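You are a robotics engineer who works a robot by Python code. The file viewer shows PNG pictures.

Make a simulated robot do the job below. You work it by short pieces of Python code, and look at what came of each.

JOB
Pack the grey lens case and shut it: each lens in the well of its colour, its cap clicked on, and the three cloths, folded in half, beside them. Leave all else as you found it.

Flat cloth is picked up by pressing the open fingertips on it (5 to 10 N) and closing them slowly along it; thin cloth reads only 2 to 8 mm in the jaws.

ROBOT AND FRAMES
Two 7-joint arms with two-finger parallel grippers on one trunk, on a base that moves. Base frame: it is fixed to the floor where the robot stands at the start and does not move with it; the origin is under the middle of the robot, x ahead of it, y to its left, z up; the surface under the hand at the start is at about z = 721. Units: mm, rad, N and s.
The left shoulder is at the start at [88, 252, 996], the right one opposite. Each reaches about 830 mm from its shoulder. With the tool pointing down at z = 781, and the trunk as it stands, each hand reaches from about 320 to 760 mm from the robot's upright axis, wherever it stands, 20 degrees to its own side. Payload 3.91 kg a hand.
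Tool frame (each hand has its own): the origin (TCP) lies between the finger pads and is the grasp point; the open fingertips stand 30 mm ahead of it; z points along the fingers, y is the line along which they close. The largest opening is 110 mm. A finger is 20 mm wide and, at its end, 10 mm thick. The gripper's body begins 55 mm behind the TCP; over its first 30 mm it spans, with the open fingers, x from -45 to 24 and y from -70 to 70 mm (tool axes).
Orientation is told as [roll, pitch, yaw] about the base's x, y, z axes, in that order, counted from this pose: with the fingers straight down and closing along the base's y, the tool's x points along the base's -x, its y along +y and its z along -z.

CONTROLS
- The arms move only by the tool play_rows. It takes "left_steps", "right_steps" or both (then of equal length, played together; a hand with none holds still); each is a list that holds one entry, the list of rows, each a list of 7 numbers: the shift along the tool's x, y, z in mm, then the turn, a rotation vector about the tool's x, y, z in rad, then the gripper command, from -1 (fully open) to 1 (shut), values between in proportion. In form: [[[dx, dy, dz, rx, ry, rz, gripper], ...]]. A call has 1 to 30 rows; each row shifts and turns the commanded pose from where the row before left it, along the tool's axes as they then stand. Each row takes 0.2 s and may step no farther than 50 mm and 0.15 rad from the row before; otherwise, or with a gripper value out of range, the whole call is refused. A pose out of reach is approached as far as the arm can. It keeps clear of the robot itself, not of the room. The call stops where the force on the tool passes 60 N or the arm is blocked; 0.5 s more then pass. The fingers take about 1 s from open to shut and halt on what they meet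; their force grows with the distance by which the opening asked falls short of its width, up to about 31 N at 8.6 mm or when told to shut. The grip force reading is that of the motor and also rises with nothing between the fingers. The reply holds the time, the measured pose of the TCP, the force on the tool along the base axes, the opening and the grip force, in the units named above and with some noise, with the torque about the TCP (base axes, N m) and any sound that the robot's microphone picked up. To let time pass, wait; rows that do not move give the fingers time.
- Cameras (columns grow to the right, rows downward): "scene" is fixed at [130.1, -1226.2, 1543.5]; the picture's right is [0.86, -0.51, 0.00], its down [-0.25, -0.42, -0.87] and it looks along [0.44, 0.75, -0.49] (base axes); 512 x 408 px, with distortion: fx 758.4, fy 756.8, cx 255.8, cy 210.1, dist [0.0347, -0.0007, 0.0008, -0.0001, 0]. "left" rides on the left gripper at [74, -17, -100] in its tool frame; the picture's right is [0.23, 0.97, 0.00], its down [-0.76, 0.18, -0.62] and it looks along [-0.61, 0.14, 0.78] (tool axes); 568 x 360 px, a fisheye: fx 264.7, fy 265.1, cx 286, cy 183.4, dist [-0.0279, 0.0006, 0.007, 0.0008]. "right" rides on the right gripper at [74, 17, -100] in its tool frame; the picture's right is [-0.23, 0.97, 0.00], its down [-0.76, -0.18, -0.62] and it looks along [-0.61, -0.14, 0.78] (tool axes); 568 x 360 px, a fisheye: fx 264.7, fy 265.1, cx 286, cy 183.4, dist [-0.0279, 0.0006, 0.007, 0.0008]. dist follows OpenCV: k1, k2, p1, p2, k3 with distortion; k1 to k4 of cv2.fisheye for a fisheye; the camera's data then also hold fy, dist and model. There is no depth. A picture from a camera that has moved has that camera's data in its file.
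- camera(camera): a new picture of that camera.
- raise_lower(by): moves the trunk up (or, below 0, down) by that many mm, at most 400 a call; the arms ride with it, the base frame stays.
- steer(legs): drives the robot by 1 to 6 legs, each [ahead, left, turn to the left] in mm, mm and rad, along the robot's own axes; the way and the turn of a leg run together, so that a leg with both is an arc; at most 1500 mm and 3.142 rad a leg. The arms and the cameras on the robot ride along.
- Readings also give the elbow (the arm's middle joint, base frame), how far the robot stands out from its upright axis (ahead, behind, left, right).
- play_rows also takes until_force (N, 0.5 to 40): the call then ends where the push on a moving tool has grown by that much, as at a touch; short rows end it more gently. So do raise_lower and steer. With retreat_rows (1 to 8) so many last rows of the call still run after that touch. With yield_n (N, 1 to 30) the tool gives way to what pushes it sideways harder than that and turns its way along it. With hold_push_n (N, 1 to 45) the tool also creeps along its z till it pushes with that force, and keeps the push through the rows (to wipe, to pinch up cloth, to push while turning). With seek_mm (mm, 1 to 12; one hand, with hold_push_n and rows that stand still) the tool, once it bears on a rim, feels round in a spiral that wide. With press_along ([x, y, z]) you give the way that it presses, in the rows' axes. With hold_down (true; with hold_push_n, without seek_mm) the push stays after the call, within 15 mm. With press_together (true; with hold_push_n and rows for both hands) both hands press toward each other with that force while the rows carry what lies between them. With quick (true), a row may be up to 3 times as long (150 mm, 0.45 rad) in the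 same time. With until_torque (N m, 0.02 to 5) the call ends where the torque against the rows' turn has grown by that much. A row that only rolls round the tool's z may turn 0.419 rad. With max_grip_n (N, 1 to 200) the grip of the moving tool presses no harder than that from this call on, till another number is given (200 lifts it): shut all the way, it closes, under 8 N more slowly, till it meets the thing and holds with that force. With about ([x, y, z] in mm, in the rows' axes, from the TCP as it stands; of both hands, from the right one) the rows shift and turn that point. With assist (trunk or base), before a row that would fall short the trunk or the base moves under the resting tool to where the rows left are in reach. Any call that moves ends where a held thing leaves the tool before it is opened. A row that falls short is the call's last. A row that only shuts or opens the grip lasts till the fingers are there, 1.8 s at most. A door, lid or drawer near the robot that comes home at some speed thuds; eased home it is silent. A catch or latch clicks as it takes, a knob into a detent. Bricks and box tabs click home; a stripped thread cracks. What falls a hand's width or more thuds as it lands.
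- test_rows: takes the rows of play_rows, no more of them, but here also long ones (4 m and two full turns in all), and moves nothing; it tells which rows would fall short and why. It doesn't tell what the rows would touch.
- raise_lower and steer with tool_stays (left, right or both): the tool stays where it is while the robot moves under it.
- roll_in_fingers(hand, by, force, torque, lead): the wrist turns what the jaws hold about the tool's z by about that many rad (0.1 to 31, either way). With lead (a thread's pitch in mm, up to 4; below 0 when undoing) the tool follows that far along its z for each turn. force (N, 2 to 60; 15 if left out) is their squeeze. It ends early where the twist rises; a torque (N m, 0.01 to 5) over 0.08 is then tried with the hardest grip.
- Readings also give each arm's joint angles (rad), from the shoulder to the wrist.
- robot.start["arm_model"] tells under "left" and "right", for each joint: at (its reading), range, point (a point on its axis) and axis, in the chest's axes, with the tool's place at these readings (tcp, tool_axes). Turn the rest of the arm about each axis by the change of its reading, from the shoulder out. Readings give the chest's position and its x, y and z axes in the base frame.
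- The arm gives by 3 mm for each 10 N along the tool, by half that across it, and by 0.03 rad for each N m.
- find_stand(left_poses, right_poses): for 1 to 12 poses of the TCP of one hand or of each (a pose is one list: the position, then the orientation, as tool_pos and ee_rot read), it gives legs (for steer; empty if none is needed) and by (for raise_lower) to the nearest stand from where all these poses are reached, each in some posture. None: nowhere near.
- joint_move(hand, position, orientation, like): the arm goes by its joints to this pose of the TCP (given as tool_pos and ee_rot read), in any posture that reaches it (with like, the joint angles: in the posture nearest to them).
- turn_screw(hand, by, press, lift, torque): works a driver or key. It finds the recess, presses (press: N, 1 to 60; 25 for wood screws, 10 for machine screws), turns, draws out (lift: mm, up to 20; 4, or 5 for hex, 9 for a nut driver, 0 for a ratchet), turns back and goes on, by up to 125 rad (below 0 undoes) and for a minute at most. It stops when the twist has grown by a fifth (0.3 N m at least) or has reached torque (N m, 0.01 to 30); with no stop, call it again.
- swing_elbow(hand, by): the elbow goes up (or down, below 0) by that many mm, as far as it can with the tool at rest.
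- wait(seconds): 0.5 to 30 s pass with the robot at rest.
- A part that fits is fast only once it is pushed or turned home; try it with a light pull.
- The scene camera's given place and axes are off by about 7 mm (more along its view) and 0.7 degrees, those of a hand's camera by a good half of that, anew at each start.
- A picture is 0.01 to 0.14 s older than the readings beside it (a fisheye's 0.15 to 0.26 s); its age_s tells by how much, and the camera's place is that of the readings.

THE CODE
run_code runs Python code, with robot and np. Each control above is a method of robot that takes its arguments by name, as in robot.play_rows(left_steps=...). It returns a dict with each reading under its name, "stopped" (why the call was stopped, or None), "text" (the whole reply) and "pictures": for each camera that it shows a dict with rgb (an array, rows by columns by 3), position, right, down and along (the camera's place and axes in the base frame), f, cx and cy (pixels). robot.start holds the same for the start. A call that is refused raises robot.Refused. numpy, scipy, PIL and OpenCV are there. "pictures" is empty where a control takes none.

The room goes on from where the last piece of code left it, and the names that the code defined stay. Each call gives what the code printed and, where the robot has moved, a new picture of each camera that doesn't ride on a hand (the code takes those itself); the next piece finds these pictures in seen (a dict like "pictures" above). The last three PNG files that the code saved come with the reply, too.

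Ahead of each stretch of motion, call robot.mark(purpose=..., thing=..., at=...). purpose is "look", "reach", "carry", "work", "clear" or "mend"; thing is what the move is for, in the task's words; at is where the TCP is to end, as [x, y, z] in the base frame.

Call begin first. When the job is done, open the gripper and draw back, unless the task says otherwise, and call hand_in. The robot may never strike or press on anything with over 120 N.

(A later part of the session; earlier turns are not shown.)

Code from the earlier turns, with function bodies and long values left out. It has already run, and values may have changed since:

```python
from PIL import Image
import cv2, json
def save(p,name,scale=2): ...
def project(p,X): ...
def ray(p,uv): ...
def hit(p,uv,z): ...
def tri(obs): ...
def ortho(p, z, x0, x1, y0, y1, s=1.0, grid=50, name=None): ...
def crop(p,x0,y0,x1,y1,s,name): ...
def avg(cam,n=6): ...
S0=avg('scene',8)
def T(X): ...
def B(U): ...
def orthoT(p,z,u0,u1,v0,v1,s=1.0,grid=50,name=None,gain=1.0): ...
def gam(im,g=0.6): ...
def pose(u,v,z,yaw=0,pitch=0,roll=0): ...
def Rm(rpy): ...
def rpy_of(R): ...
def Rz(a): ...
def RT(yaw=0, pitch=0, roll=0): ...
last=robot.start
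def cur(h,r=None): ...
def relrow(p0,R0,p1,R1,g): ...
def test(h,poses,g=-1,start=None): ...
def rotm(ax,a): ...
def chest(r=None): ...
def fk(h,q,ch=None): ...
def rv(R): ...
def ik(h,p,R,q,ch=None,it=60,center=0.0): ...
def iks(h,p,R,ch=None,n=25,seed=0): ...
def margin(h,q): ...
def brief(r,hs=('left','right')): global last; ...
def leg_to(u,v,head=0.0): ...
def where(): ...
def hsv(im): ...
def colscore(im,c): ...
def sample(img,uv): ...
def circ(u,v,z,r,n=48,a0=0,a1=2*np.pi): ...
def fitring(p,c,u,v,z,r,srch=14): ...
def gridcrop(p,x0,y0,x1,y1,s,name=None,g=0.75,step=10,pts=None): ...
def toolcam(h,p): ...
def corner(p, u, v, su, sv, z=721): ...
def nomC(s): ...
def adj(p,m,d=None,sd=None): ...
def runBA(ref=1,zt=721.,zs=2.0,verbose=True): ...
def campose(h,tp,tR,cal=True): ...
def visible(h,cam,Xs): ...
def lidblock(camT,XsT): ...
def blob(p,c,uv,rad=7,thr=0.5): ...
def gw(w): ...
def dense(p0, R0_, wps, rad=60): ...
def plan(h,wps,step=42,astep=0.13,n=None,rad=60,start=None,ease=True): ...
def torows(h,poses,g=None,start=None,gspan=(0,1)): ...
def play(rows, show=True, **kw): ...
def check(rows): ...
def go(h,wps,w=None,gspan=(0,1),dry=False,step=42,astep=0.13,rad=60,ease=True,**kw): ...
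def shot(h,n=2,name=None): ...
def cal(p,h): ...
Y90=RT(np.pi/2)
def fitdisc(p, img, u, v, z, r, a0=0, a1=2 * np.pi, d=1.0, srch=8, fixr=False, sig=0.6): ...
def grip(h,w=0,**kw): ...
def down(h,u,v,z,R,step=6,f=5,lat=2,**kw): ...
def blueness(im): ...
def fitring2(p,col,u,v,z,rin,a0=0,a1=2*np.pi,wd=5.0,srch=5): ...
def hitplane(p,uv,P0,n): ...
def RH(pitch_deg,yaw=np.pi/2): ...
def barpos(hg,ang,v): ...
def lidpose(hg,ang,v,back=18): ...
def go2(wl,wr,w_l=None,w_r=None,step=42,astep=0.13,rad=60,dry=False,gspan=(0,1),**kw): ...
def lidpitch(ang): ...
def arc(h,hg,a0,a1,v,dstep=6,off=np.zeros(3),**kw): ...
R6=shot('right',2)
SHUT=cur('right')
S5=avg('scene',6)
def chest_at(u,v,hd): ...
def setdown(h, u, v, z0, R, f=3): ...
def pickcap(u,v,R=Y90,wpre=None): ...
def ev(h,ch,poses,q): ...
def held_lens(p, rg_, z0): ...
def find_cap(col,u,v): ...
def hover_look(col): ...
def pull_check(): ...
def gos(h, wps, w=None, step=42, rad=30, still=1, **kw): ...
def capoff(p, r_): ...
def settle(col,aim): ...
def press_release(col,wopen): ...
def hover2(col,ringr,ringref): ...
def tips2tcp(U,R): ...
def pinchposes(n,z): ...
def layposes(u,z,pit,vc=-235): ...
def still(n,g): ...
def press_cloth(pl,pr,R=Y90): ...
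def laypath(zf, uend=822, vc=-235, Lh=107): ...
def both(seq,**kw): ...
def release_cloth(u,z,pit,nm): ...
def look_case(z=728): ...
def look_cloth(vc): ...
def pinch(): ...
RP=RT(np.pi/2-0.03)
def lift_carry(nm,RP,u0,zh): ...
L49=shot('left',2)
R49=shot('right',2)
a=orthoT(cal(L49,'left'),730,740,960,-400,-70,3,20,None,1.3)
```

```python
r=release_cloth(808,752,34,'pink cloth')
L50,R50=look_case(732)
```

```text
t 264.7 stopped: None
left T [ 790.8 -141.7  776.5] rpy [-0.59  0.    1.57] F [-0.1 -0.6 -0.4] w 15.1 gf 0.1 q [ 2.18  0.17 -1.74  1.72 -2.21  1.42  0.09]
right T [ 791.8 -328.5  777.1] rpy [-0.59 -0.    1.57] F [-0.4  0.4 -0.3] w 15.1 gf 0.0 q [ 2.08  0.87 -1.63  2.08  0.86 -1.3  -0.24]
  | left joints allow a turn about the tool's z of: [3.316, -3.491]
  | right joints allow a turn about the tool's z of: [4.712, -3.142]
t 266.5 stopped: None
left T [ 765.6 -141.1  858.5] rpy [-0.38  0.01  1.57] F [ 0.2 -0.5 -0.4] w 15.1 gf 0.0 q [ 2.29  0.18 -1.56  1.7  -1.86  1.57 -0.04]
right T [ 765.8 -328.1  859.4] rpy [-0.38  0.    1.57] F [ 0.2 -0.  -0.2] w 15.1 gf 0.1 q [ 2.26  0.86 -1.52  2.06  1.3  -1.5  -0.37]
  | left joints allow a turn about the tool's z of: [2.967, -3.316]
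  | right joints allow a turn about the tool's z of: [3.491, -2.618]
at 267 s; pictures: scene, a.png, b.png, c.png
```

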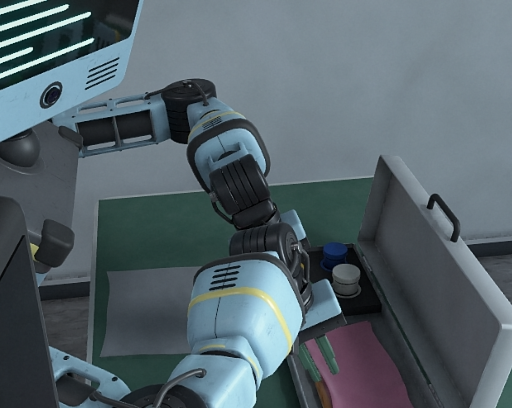

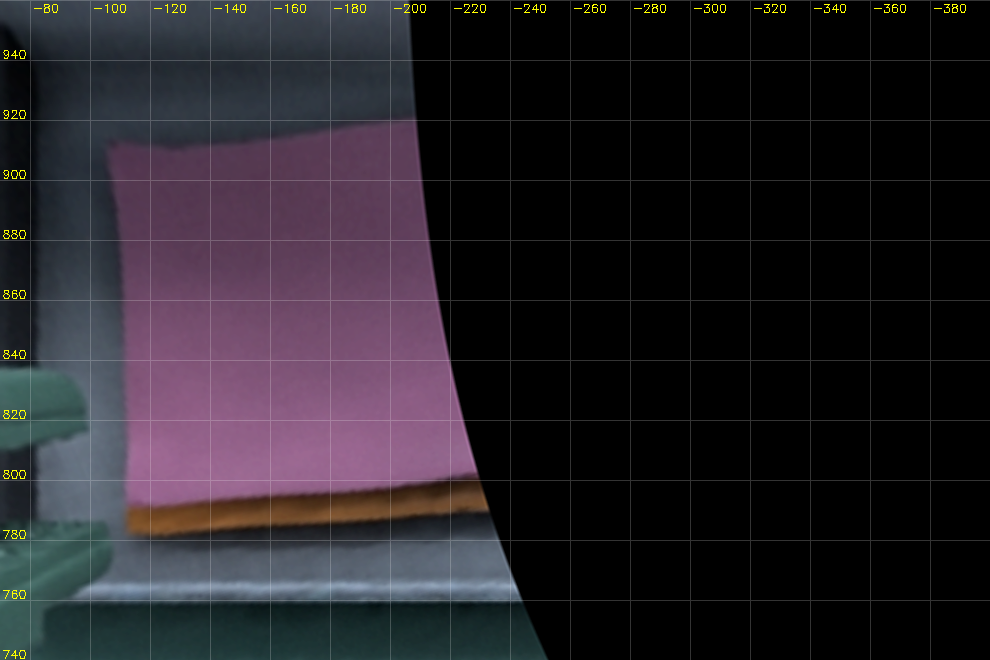

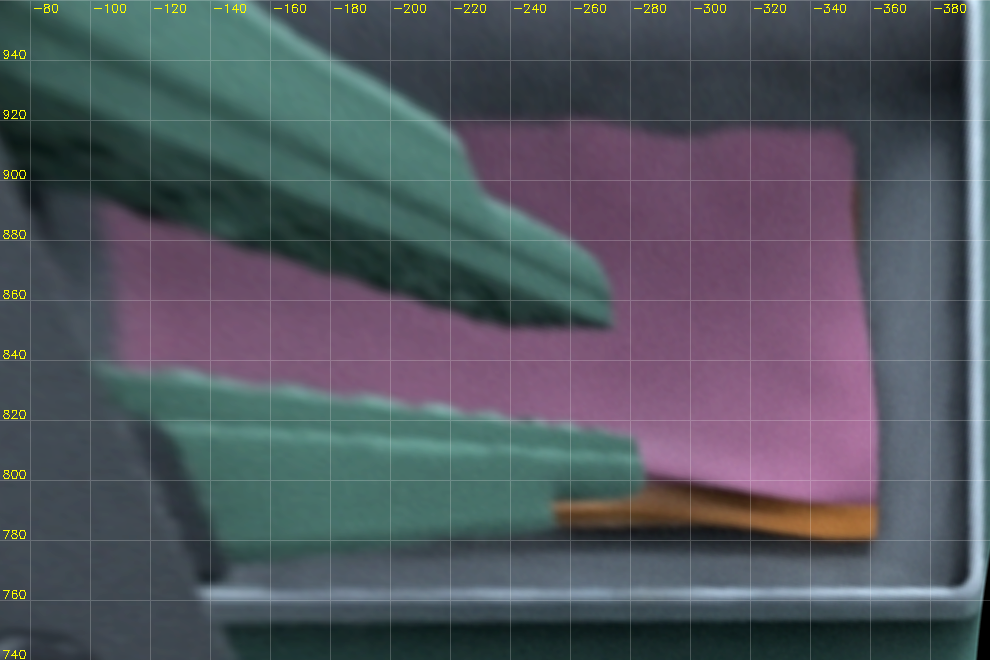

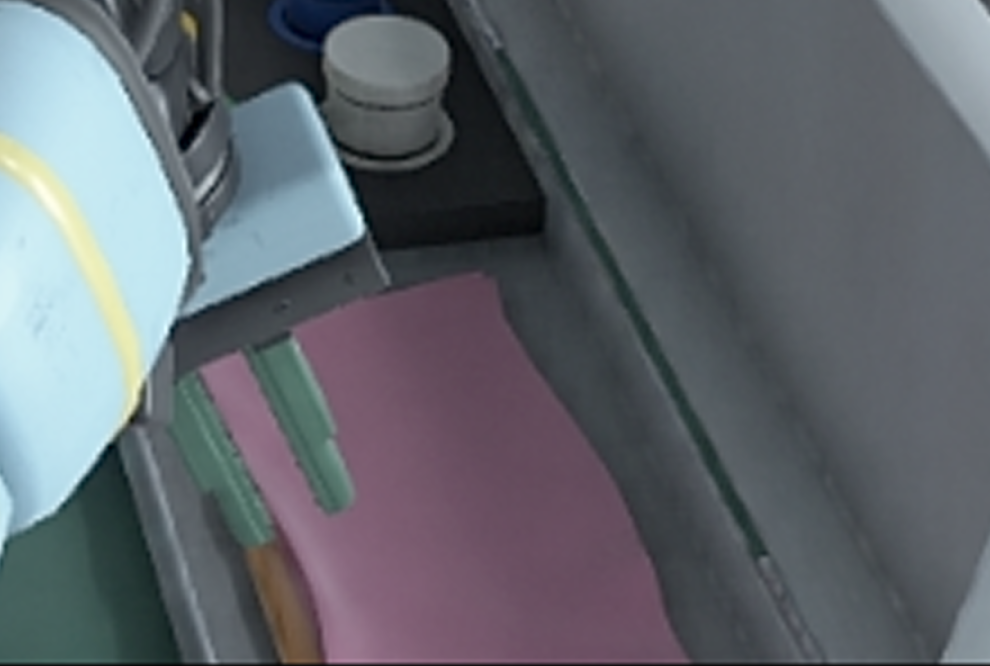

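```python
HS=95
robot.mark(purpose='reach',thing='grey cloth',at=list(B(pinchposes('grey',752)['left'][0])))
pp=pinchposes('grey',800); r=go2([(np.array(pp['left'][0])+[35,-45,40],RH(4)),pp['left']],[(np.array(pp['right'][0])+[35,-45,40],RH(4)),pp['right']],44,44,step=36,rad=40)
L51,R51=look_cloth(5)
```

```text
t 269.1 stopped: None
left T [595.6 102.6 800.3] rpy [-0.01 -0.    1.53] F [ 0.1 -0.4 -0.5] w 44.3 gf 0.0 q [ 2.15  1.02 -1.53  2.44 -1.6   1.59 -0.19]
right T [588.8 -88.4 799.6] rpy [-0.   -0.    1.53] F [0.1 0.  0.2] w 44.3 gf 0.0 q [ 2.17  0.15 -1.56  2.03  1.54 -1.58  0.34]
  | left joints allow a turn about the tool's z of: [2.793, -3.142]
  | right joints allow a turn about the tool's z of: [2.618, -3.316]
at 269 s; pictures: scene, a.png
```

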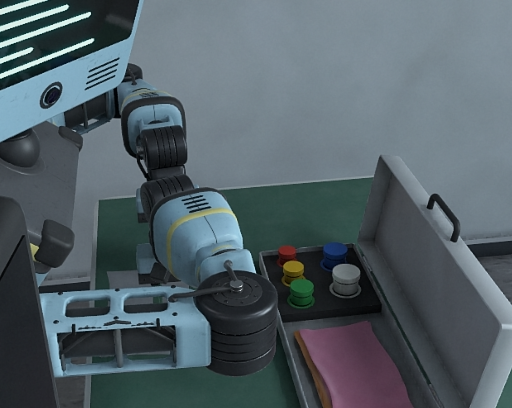

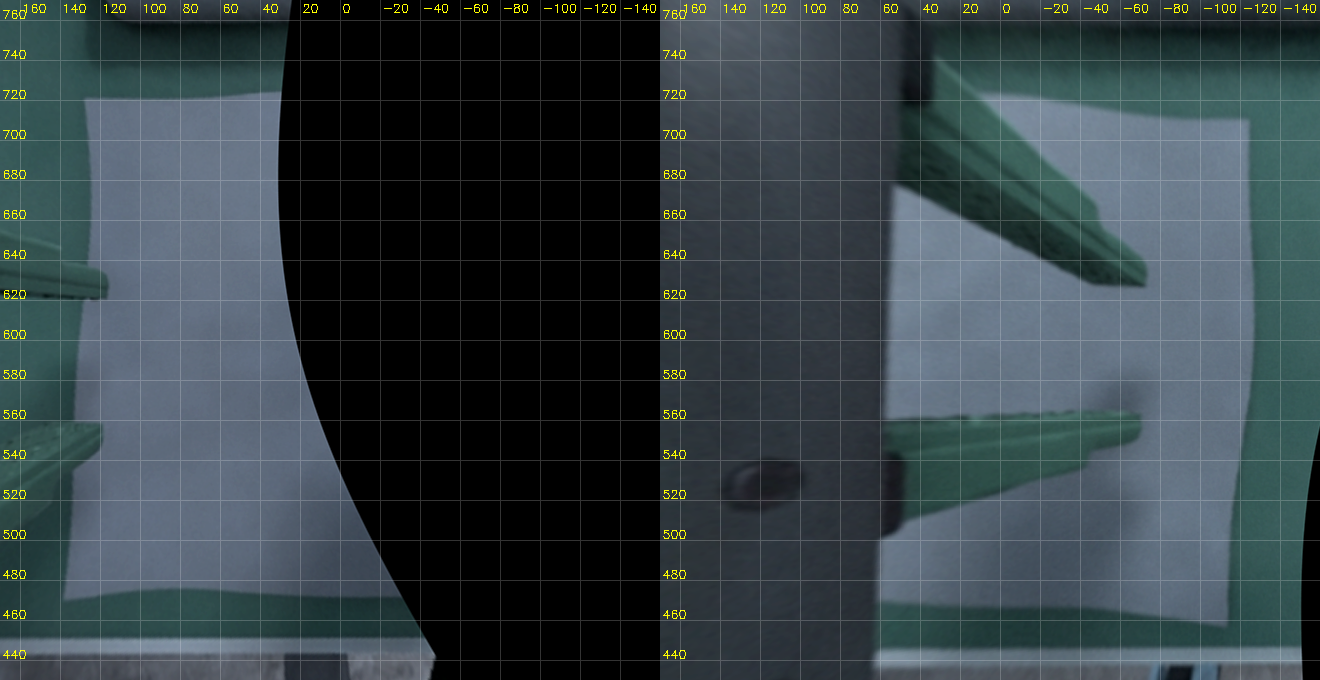

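```python
RP=RT(np.pi/2-0.05)
r=press_cloth([597,97.5,756],[586.8,-92.3,757],RP)
assert min(last['left_contact_force'][2],last['right_contact_force'][2])>5
r=pinch()
save(shot('left',2),'a.png',1.4); save(shot('right',2),'b.png',1.4)
```

```text
t 270.4 stopped: None
left T [597.3  97.6 756.2] rpy [ 0.01 -0.    1.52] F [ 0.1 -0.4 -0.2] w 44.3 gf 0.2 q [ 2.07  0.99 -1.62  2.41 -1.73  1.52 -0.19]
right T [586.8 -92.3 756.6] rpy [0.   0.   1.53] F [-0.1  0.1 -0.1] w 44.3 gf 0.1 q [ 2.1   0.16 -1.64  2.03  1.45 -1.54  0.34]
  | left joints allow a turn about the tool's z of: [2.793, -3.142]
  | right joints allow a turn about the tool's z of: [2.793, -3.316]
t 271.5 stopped: None
left T [597.1  97.3 752.5] rpy [ 0.   -0.    1.52] F [-0.3  0.7  7.3] w 44.3 gf 0.0 q [ 2.06  0.99 -1.62  2.41 -1.75  1.52 -0.19]
right T [586.4 -92.  753.5] rpy [0.   0.   1.53] F [ 0.4 -1.1  7.5] w 44.3 gf 0.0 q [ 2.09  0.16 -1.64  2.02  1.44 -1.54  0.34]
  | left joints allow a turn about the tool's z of: [2.793, -3.142]
  | right joints allow a turn about the tool's z of: [2.793, -3.316]
t 279.4 stopped: None
left T [597.5  97.3 752.5] rpy [ 0.   -0.    1.52] F [ 1.1 -2.1  5.9] w 2.4 gf 15.3 q [ 2.05  0.99 -1.62  2.41 -1.75  1.52 -0.19]
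right T [586.7 -91.8 753.5] rpy [0.   0.   1.52] F [0.6 1.  9.5] w 2.2 gf 30.7 q [ 2.09  0.16 -1.64  2.02  1.44 -1.54  0.34]
  | left joints allow a turn about the tool's z of: [2.793, -3.142]
  | right joints allow a turn about the tool's z of: [2.793, -3.316]
at 279 s; pictures: scene, a.png, b.png
```

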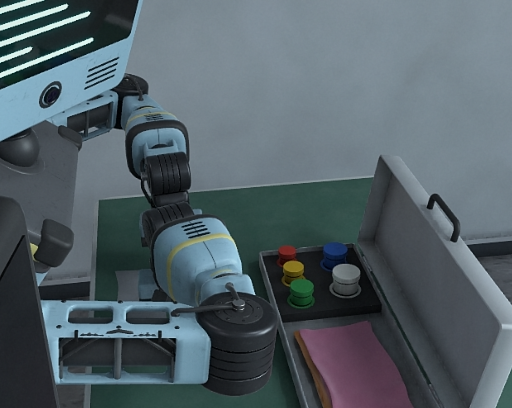

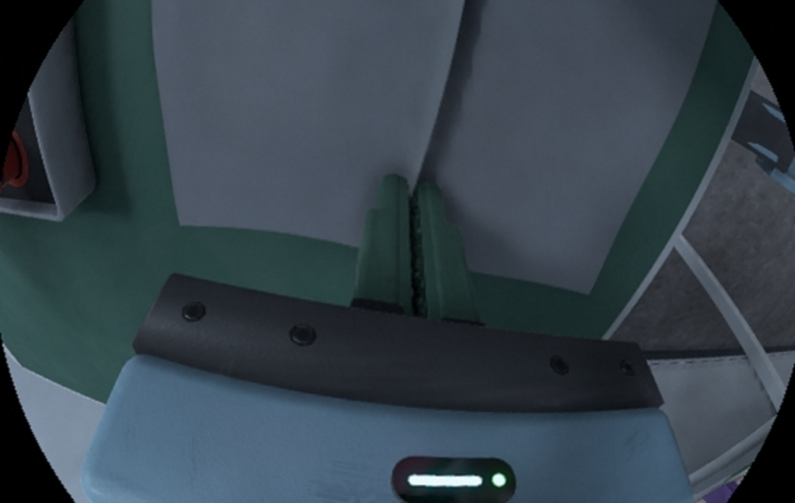

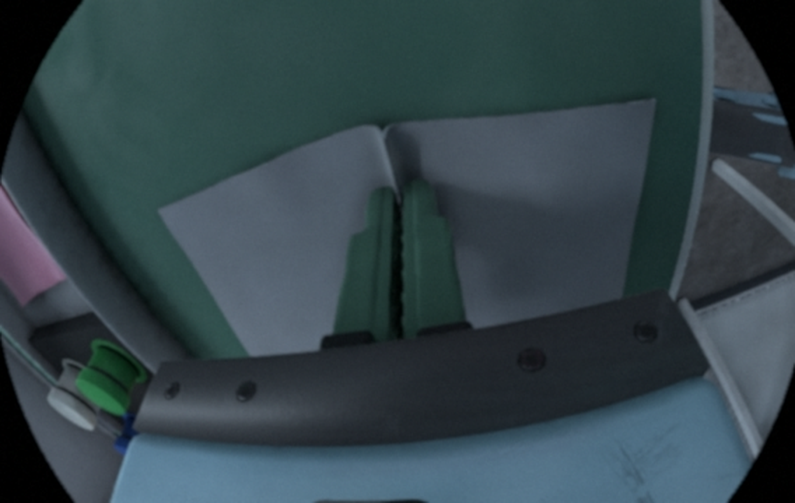

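```python
HS=94.2
R52=lift_carry('grey cloth',RP,931,864)
```

```text
t 284.9 stopped: None
left T [ 923.8 -139.   888.8] rpy [-0.31  0.    1.58] F [ 0.  -3.1 -0.5] w 2.4 gf 15.9 q [ 2.33 -0.09 -1.56  0.77 -1.72  1.46 -0.7 ]
right T [ 921.7 -329.3  888.3] rpy [-0.32  0.    1.57] F [-0.3  2.9 -0.1] w 2.2 gf 31.6 q [ 2.25  0.52 -1.43  1.26  1.35 -1.51 -0.84]
  | left joints allow a turn about the tool's z of: [2.269, -3.665]
  | right joints allow a turn about the tool's z of: [3.84, -2.094]
at 286 s; pictures: scene, b.png, c.png
```

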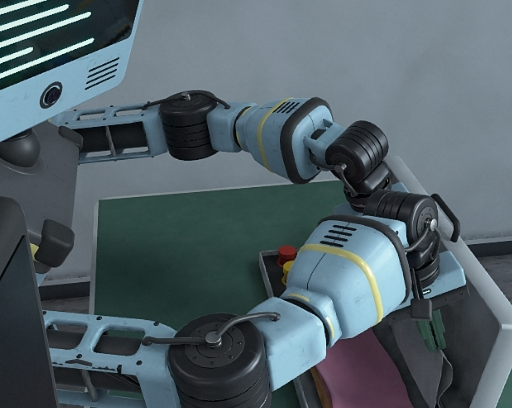

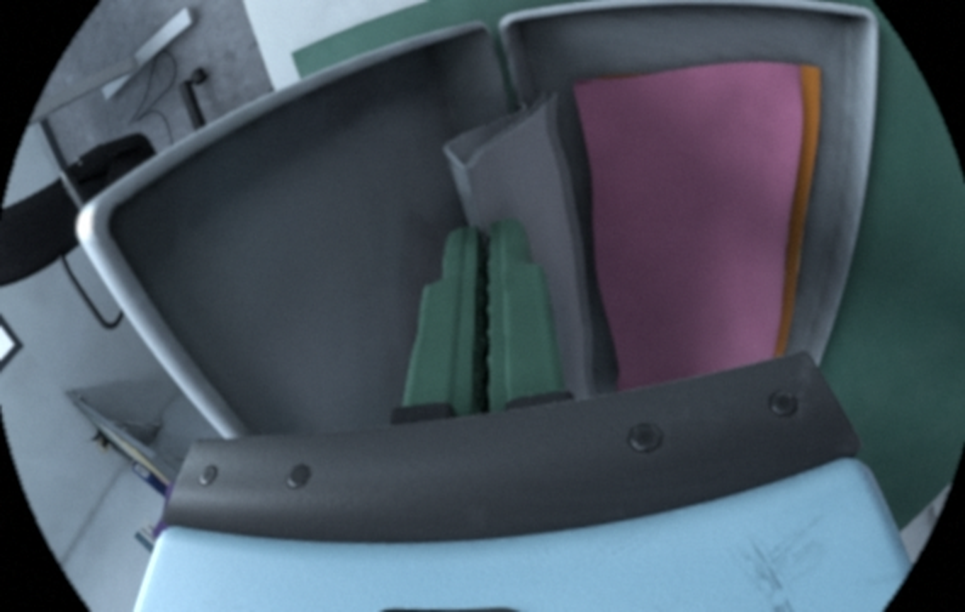

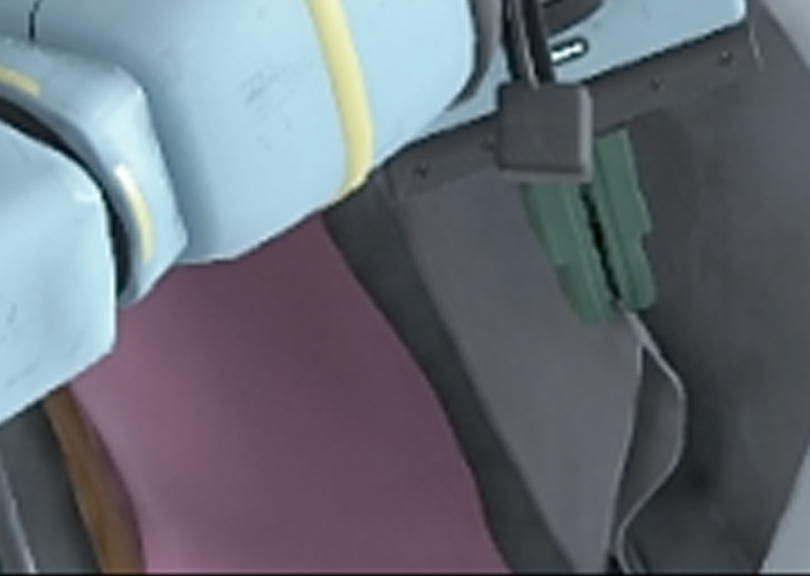

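```python
HS=94.0
r=both([layposes(926,840,19),layposes(906,826,21),layposes(836,767,31),layposes(812,757,34)],step=11,rad=20)
L53=shot('left',2); R53=shot('right',2)
a=orthoT(cal(L53,'left'),735,740,960,-400,-70,3,20,None,1.6); Image.fromarray(a).save('a.png'); gridcrop(R53,150,40,400,240,4,'b.png',step=0); gridcrop(avg('scene',3),300,280,480,408,4.5,'c.png',step=0)
```

```text
t 290.1 stopped: None
left T [ 795.1 -140.5  781.8] rpy [-0.59 -0.    1.57] F [ 0.3 -2.8 -0.5] w 2.4 gf 14.9 q [ 2.24  0.16 -1.79  1.71 -2.16  1.38  0.1 ]
right T [ 795.1 -329.5  783.1] rpy [-0.59  0.    1.57] F [0.  2.5 0. ] w 2.2 gf 31.2 q [ 2.04  0.87 -1.56  2.07  0.87 -1.33 -0.29]
  | left joints allow a turn about the tool's z of: [3.316, -3.491]
  | right joints allow a turn about the tool's z of: [4.712, -3.142]
at 290 s; pictures: scene, a.png, b.png, c.png
```

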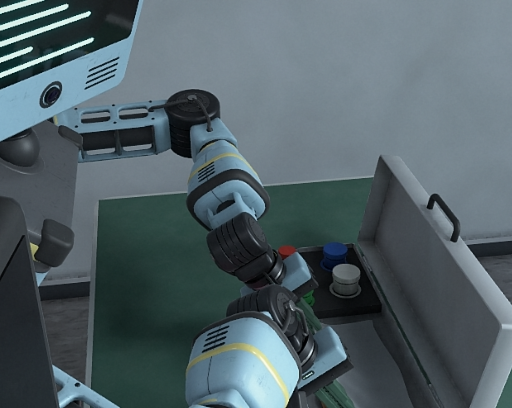

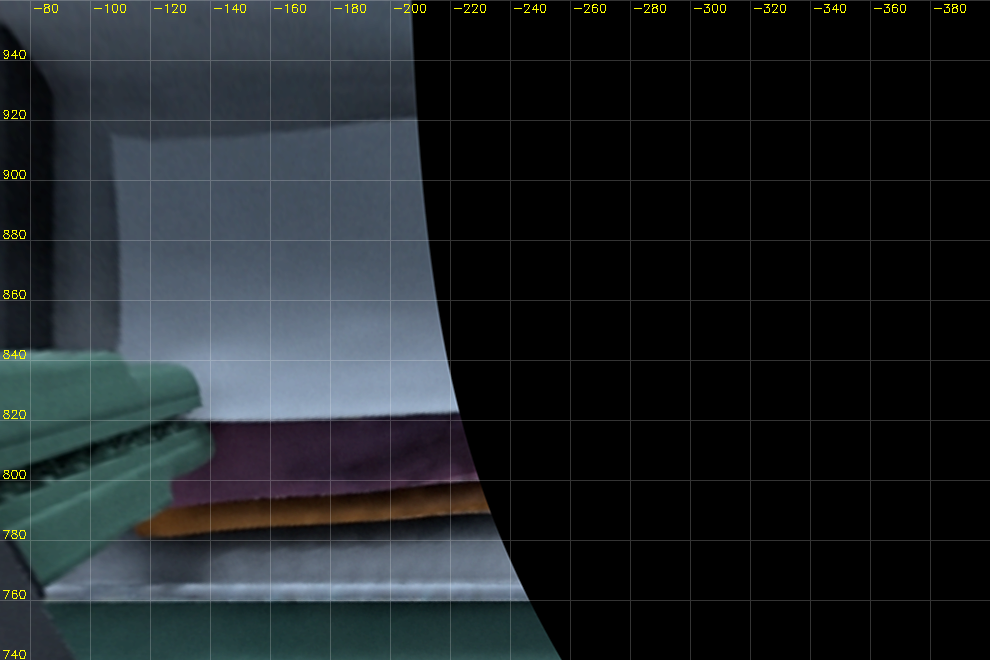

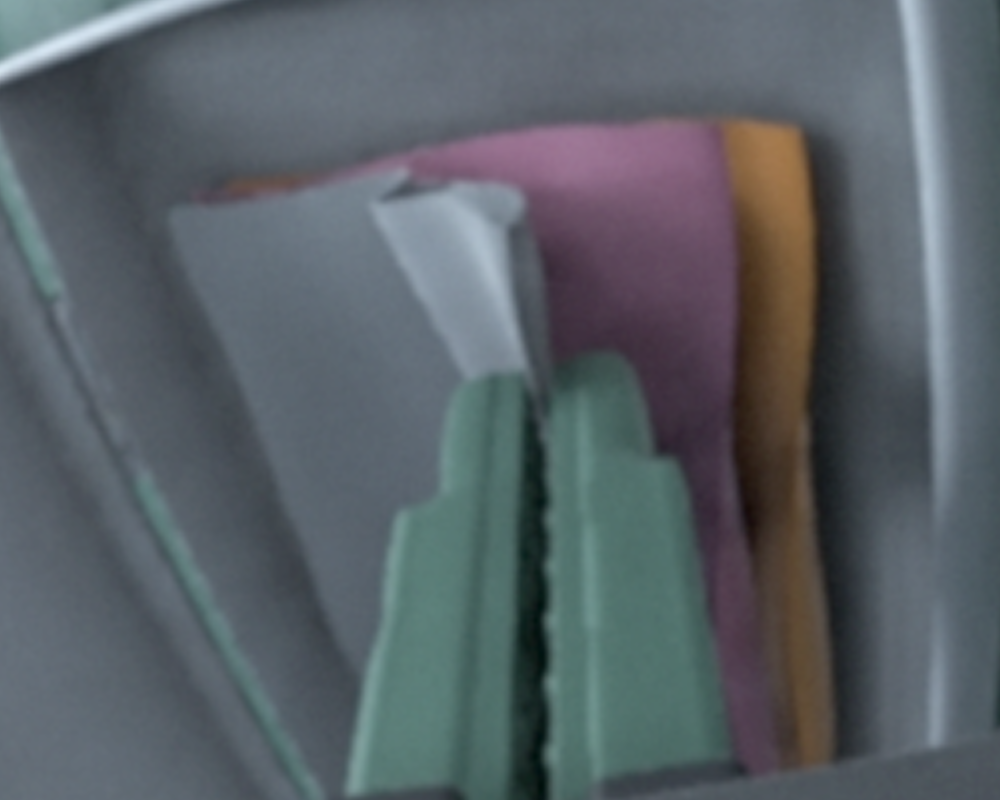

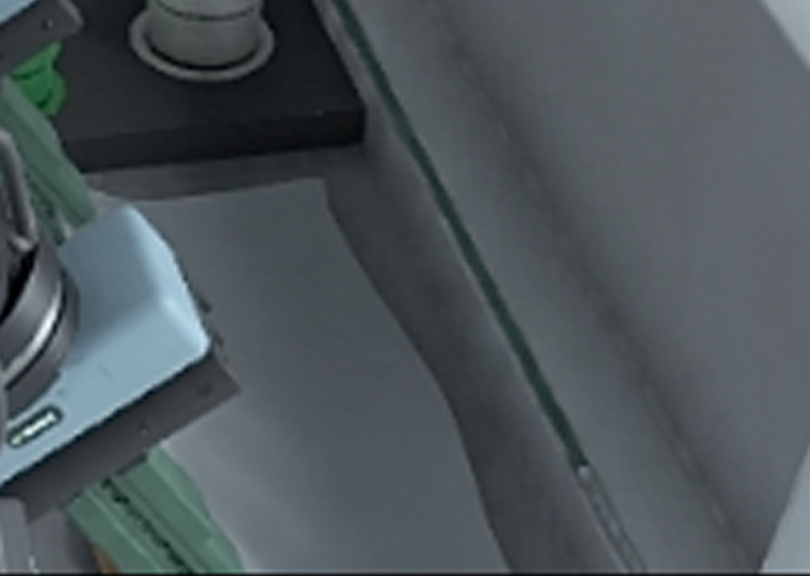

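```python
r=release_cloth(812,757,34,'grey cloth')
L54,R54=look_case(737)
```

```text
t 290.6 stopped: None
left T [ 795.4 -139.6  781.4] rpy [-0.59 -0.    1.57] F [ 0.2 -0.5 -0.5] w 15.4 gf 0.0 q [ 2.24  0.16 -1.79  1.72 -2.16  1.38  0.1 ]
right T [ 795.1 -329.9  783.1] rpy [-0.59  0.    1.57] F [0.  0.2 0. ] w 15.1 gf 0.0 q [ 2.04  0.87 -1.56  2.07  0.87 -1.33 -0.29]
  | left joints allow a turn about the tool's z of: [3.316, -3.491]
  | right joints allow a turn about the tool's z of: [4.712, -3.142]
t 292.6 stopped: None
left T [ 769.5 -140.7  863.6] rpy [-0.39  0.    1.57] F [ 0.2 -0.5 -0.5] w 15.4 gf 0.0 q [ 2.34  0.18 -1.61  1.69 -1.82  1.52 -0.05]
right T [ 769.4 -329.1  863.8] rpy [-0.39 -0.    1.57] F [-0.1 -0.  -0.2] w 15.1 gf 0.0 q [ 2.19  0.86 -1.42  2.05  1.27 -1.55 -0.39]
  | left joints allow a turn about the tool's z of: [2.967, -3.316]
  | right joints allow a turn about the tool's z of: [3.491, -2.618]
at 293 s; pictures: scene, a.png, b.png, c.png
```

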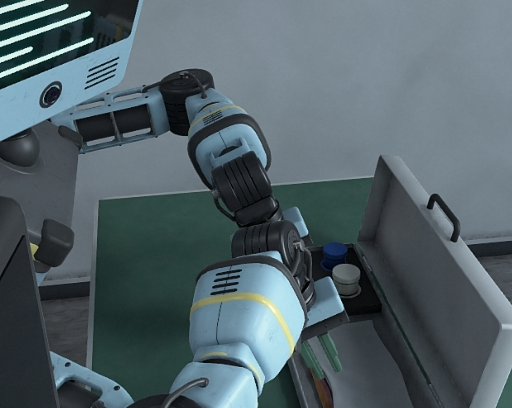

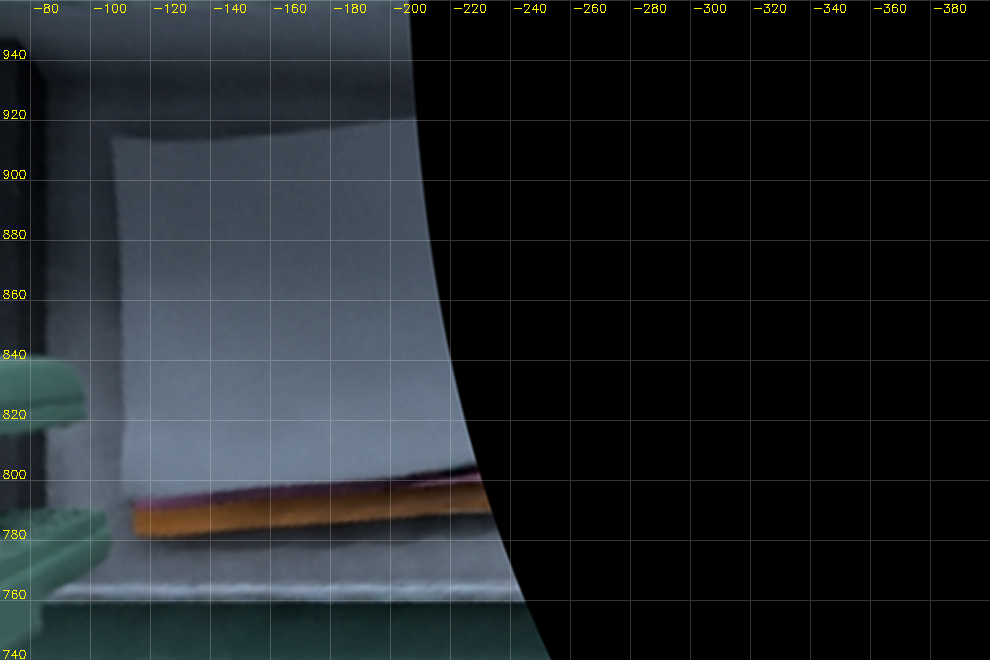

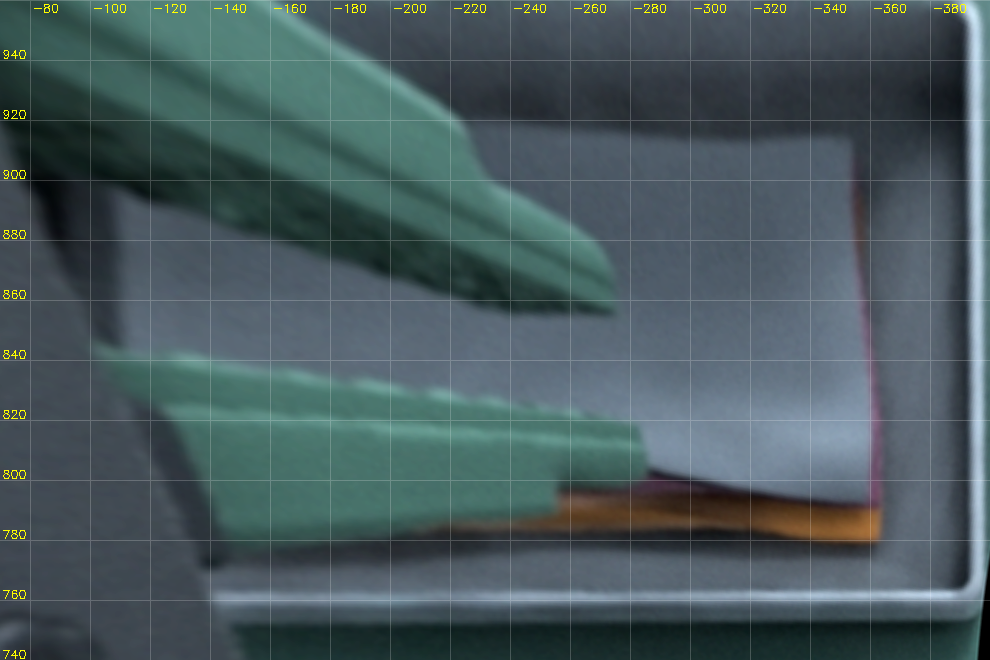

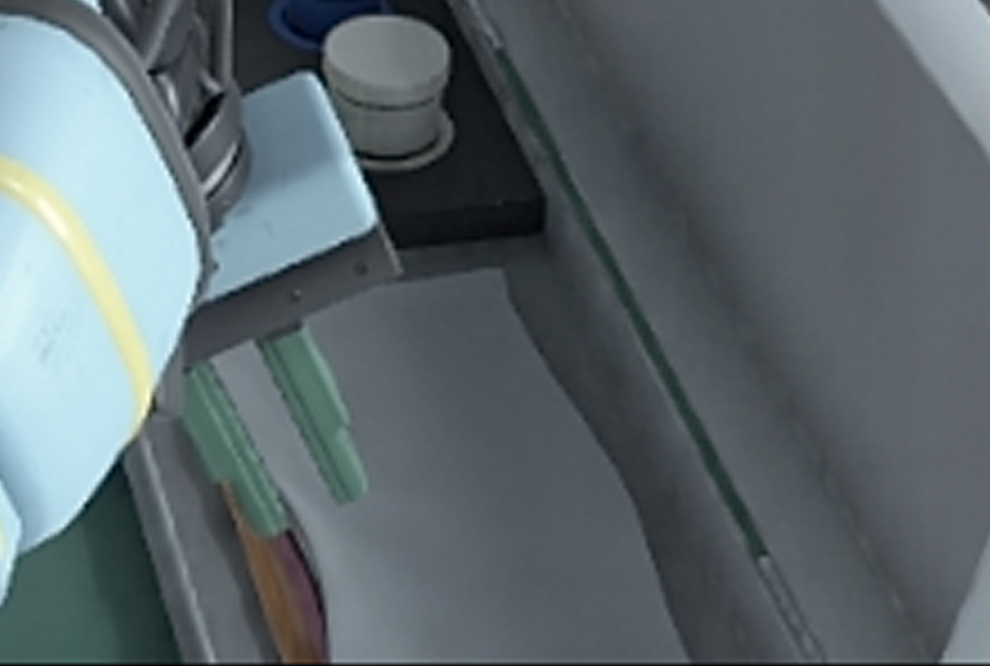

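```python
qR=np.array(last['right_joint angles']); ch=chest()
for pit in (16,22,26,30):
    R=RH(pit); out=[]
    for back in (19,55):
        U=np.array([1007.7,-165,961])-back*T(R[:,2]); q,e,a,pts=ik('right',B(U),R,qR,ch,60,0.15); out.append((round(e,1),q.round(2)))
    print(pit,out)
S6=avg('scene',4)
Image.fromarray(np.hstack([gridcrop(S0,415,185,470,250,8,step=5),gridcrop(S6,415,185,470,250,8,step=5)])).save('a.png')
```

```text
16 [(np.float64(46.0), array([ 2.41, -0.09, -1.39,  0.45,  1.35, -1.58, -1.04])), (np.float64(45.6), array([ 2.47, -0.09, -1.38,  0.45,  1.36, -1.63, -1.04]))]
22 [(np.float64(26.8), array([ 2.4 , -0.1 , -1.36,  0.45,  1.26, -1.5 , -1.03])), (np.float64(23.0), array([ 2.45, -0.11, -1.33,  0.45,  1.27, -1.56, -1.03]))]
26 [(np.float64(10.5), array([ 2.39, -0.14, -1.31,  0.4 ,  1.19, -1.44, -1.04])), (np.float64(0.9), array([ 2.48, -0.24, -1.28,  0.19,  1.21, -1.46, -1.15]))]
30 [(np.float64(0.1), array([ 2.38, -0.12, -1.31,  0.46,  1.15, -1.4 , -1.  ])), (np.float64(0.0), array([ 2.42, -0.05, -1.31,  0.61,  1.18, -1.48, -0.93]))]
at 293 s; pictures: a.png
```

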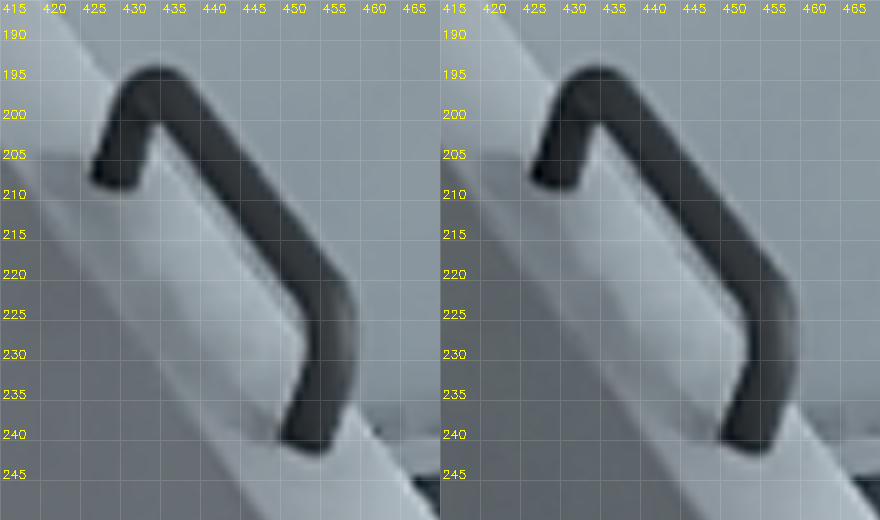

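```python
HG=(946.5,753.7)
U,R=lidpose(HG,101,-147,18+40)
robot.mark(purpose='reach',thing='handle of the lens case',at=list(B(lidpose(HG,101,-147)[0])))
r=brief(robot.steer(legs=[leg_to(290,-50,0)])); where()
r=go2([([740,80,900],RH(8)),([660,230,920],Y90)],[([860,-220,1010],RH(18)),(U,R)],110,34,step=36,rad=60)
R55=shot('right',3); c=cal(R55,'right'); S7=avg('scene',4)
gridcrop(R55,0,0,568,360,2,'a.png',step=0,pts=project(c,B(np.array([[1007.7,v,961] for v in np.arange(-185,-95,10)])))); gridcrop(S7,240,130,512,408,4,'b.png',step=0)
```

```text
t 294.1 stopped: None
left T [827.2 -77.4 863.2] rpy [-0.39  0.    1.57] F [ 0.2 -0.2 -0.5] w 15.4 gf 0.1 q [ 2.34  0.18 -1.61  1.69 -1.82  1.52 -0.05]
right T [ 827.4 -264.7  863.5] rpy [-0.39  0.    1.57] F [-0.1  0.2 -0.3] w 15.1 gf 0.0 q [ 2.19  0.85 -1.42  2.05  1.27 -1.55 -0.39]
robot T [283.37 -52.96] head -0.008 chest [ 359.77  -51.72 1007.5 ] out [580.0, 320.0, 330.0, 550.0]
t 297.1 stopped: None
left T [659.8 230.2 920.2] rpy [-0.    0.    1.57] F [ 0.3 -0.4 -0.7] w 109.9 gf 0.1 q [ 2.42  1.19 -1.38  2.34 -1.24  1.79 -0.37]
right T [ 991.2 -146.9 1016.6] rpy [-0.28  0.    1.57] F [-0.   0.1 -0.2] w 35.1 gf 0.0 q [ 2.47  0.08 -1.36  0.73  1.4  -1.7  -0.94]
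  | left joints allow a turn about the tool's z of: [2.618, -3.316]
  | right joints allow a turn about the tool's z of: [4.014, -1.92]
at 297 s; pictures: scene, a.png, b.png
```

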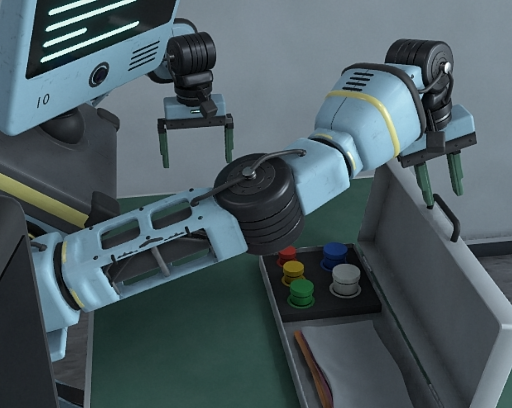

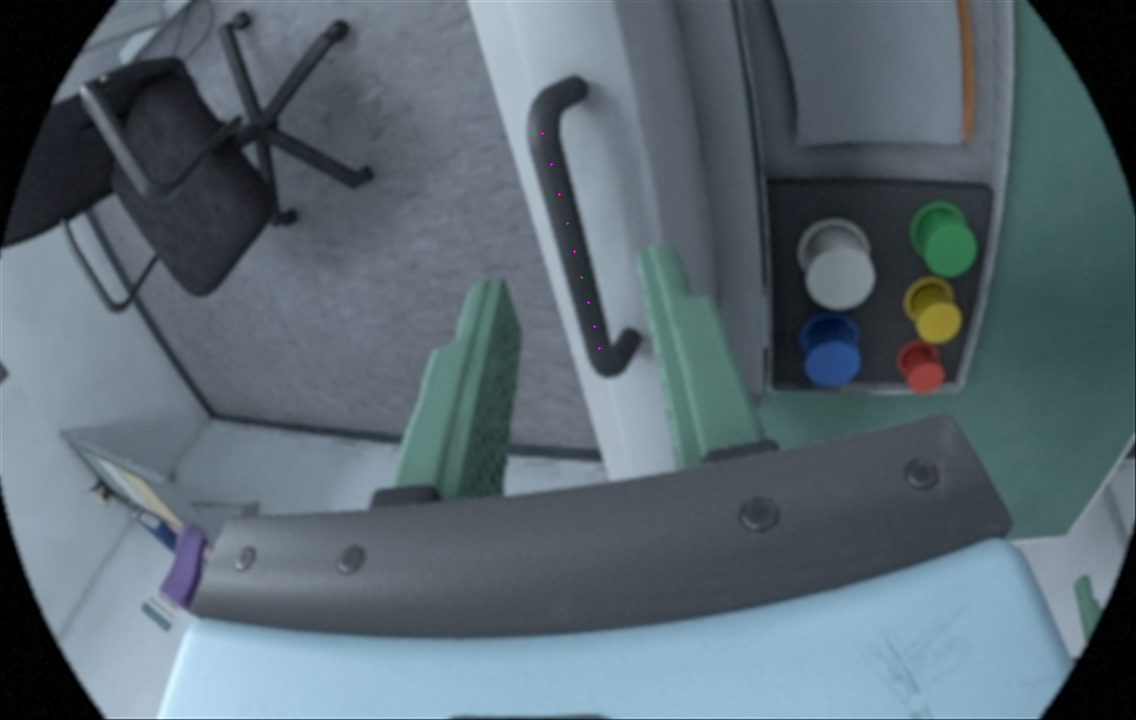

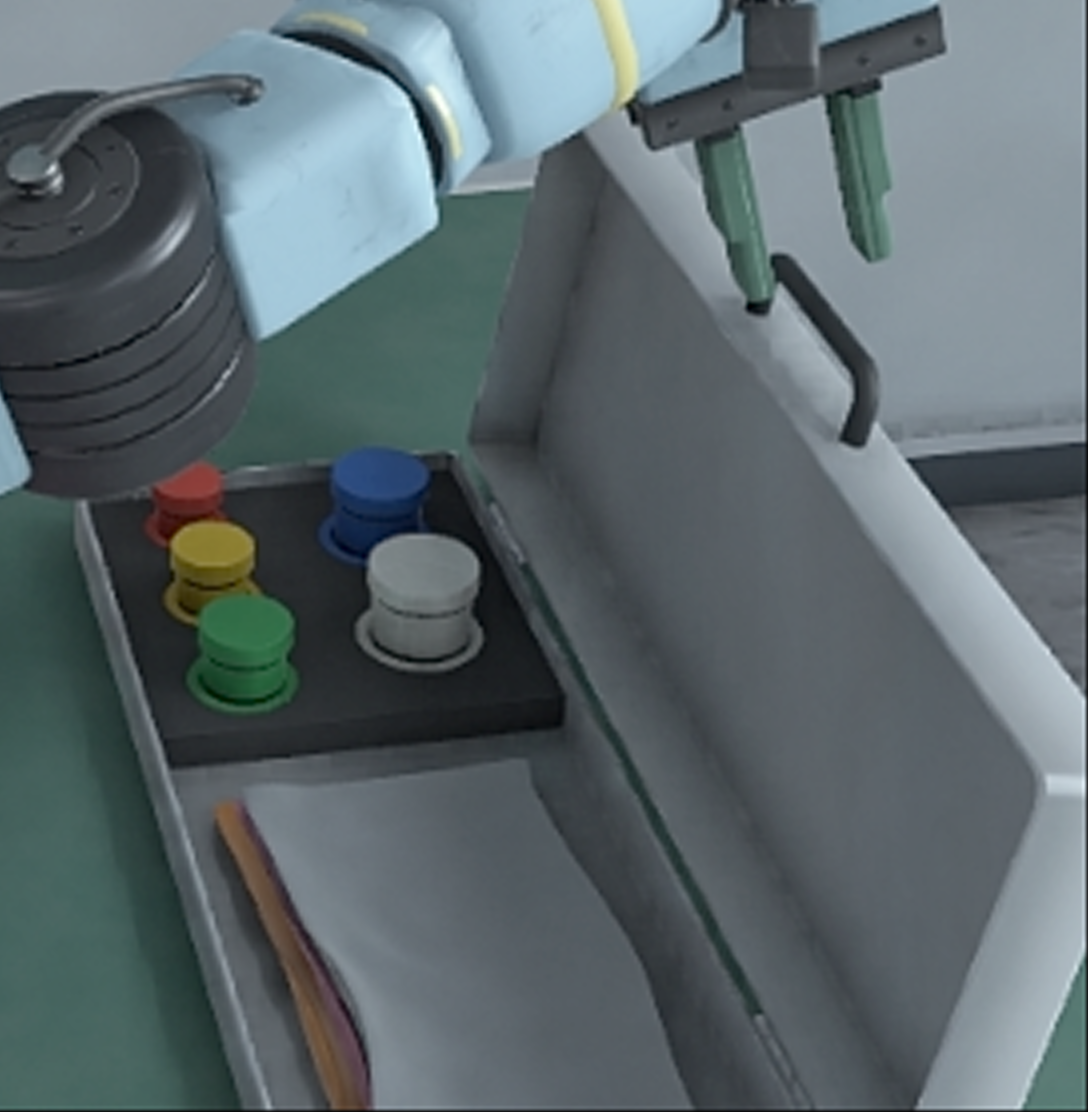

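```python
U,R=lidpose(HG,101,-147)
r=go('right',[(U,R)],w=30,step=14,until_force=6); assert not r['stopped']
r=grip('right',0,max_grip_n=15); assert 8<last['right_width']<11.5
robot.mark(purpose='work',thing='lid of the lens case',at=list(B(lidpose(HG,0,-147)[0])))
r=arc('right',HG,101,6,-147); assert not r['stopped']
F=np.array(r['right_contact_force']); assert np.linalg.norm(F)<9
r=arc('right',HG,6,-3,-147,dstep=1.1,until_force=4)
R56=shot('right',2); Image.fromarray(np.hstack([gridcrop(R6,180,0,400,250,2.6,step=0),gridcrop(R56,180,0,400,250,2.6,step=0)])).save('a.png'); print(T(SHUT[0]))
```

```text
t 299.4 stopped: None
right T [1001.8 -146.8  979. ] rpy [-0.27  0.    1.57] F [-0.2 -0.3  0.3] w 29.2 gf 0.2 q [ 2.42  0.08 -1.4   0.73  1.41 -1.64 -0.94]
  | right joints allow a turn about the tool's z of: [4.014, -1.92]
t 300.8 stopped: None
right T [1001.9 -146.8  979. ] rpy [-0.27  0.    1.57] F [ 0.6 -0.3  0. ] w 9.7 gf 16.7 q [ 2.42  0.08 -1.4   0.72  1.41 -1.64 -0.94]
  | right joints allow a turn about the tool's z of: [4.014, -1.92]
t 304.4 stopped: None
right T [ 725.9 -148.2  813.5] rpy [-0.45  0.01  1.58] F [ 0.1 -3.1 -0.9] w 10.0 gf 16.5 q [ 2.15  0.55 -1.57  2.32  1.09 -1.67  0.16]
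  | right joints allow a turn about the tool's z of: [2.967, -3.316]
radius 217.2 ang 6.3 Fradial -0.3 Ftan(open+) -0.9
t 306.5 stopped: stopped in row 8 (right hand): the force on the tool changed by as much as was asked; the commanded pose now lies on the row's line, as far along as the tool got
right T [ 722.2 -148.4  791.1] rpy [-0.47  0.01  1.58] F [ 0.2 -0.3 -1.8] w 9.7 gf 16.6 q [ 2.1   0.55 -1.61  2.34  0.99 -1.66  0.18]
  | right joints allow a turn about the tool's z of: [3.142, -3.665]
  | heard: thud
  | stopped in row 8 (right hand): the force on the tool changed by as much as was asked; the commanded pose now lies on the row's line, as far along as the tool got
radius 217.1 ang 0.3 Fradial -0.4 Ftan(open+) -1.8
[ 723.64 -147.31  787.5 ]
at 306 s; pictures: scene, a.png
```

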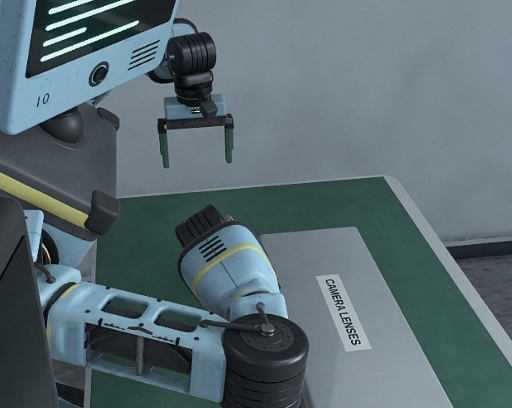

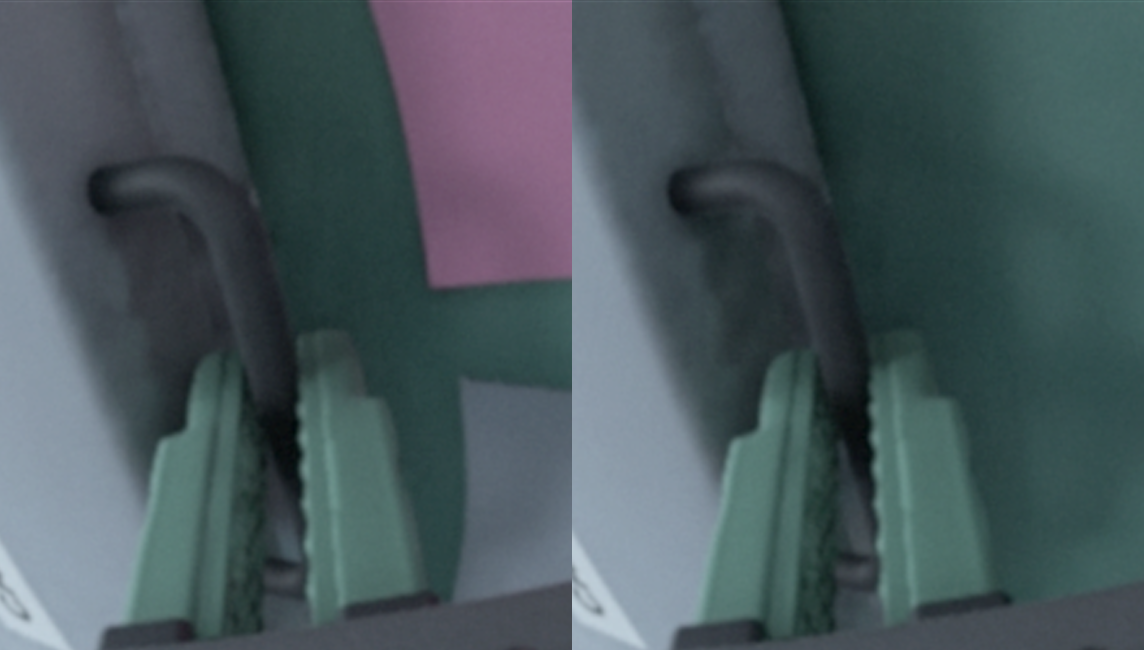

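```python
p,R=cur('right'); U=T(p-60*R[:,2])
robot.mark(purpose='clear',thing='handle of the lens case',at=list(B([650,-340,920])))
grip('right',20)
r=go('right',[(U,R),([650,-340,920],RH(5))],w=110,gspan=(0.45,1),step=30,rad=25,max_grip_n=200)
S8=avg('scene',8); R57=shot('right',3)
Image.fromarray(np.hstack([gridcrop(S5,250,210,460,408,3,step=0),gridcrop(S8,250,210,460,408,3,step=0)])).save('a.png'); save(R57,'b.png',2)
g=lambda p:cv2.cvtColor(p['rgb'],cv2.COLOR_RGB2GRAY).astype(np.float32)[268:356,312:378]
print('label shift px',cv2.phaseCorrelate(g(S5),g(S8)))
```

```text
t 307.1 stopped: None
right T [ 722.3 -147.   791.4] rpy [-0.47  0.    1.57] F [-0.1 -0.  -0.1] w 19.7 gf 0.2 q [ 2.1   0.55 -1.61  2.34  0.99 -1.66  0.19]
  | right joints allow a turn about the tool's z of: [3.142, -3.665]
t 309.6 stopped: None
right T [ 649.8 -341.8  918.9] rpy [-0.09 -0.01  1.57] F [-0.   0.1 -0.3] w 109.9 gf 0.1 q [ 2.27  1.24 -1.2   2.41  1.84 -1.8  -0.37]
  | right joints allow a turn about the tool's z of: [3.316, -2.618]
label shift px ((-0.018355311619458803, 0.03769833714987669), 0.9873071669060507)
at 310 s; pictures: scene, a.png, b.png
```

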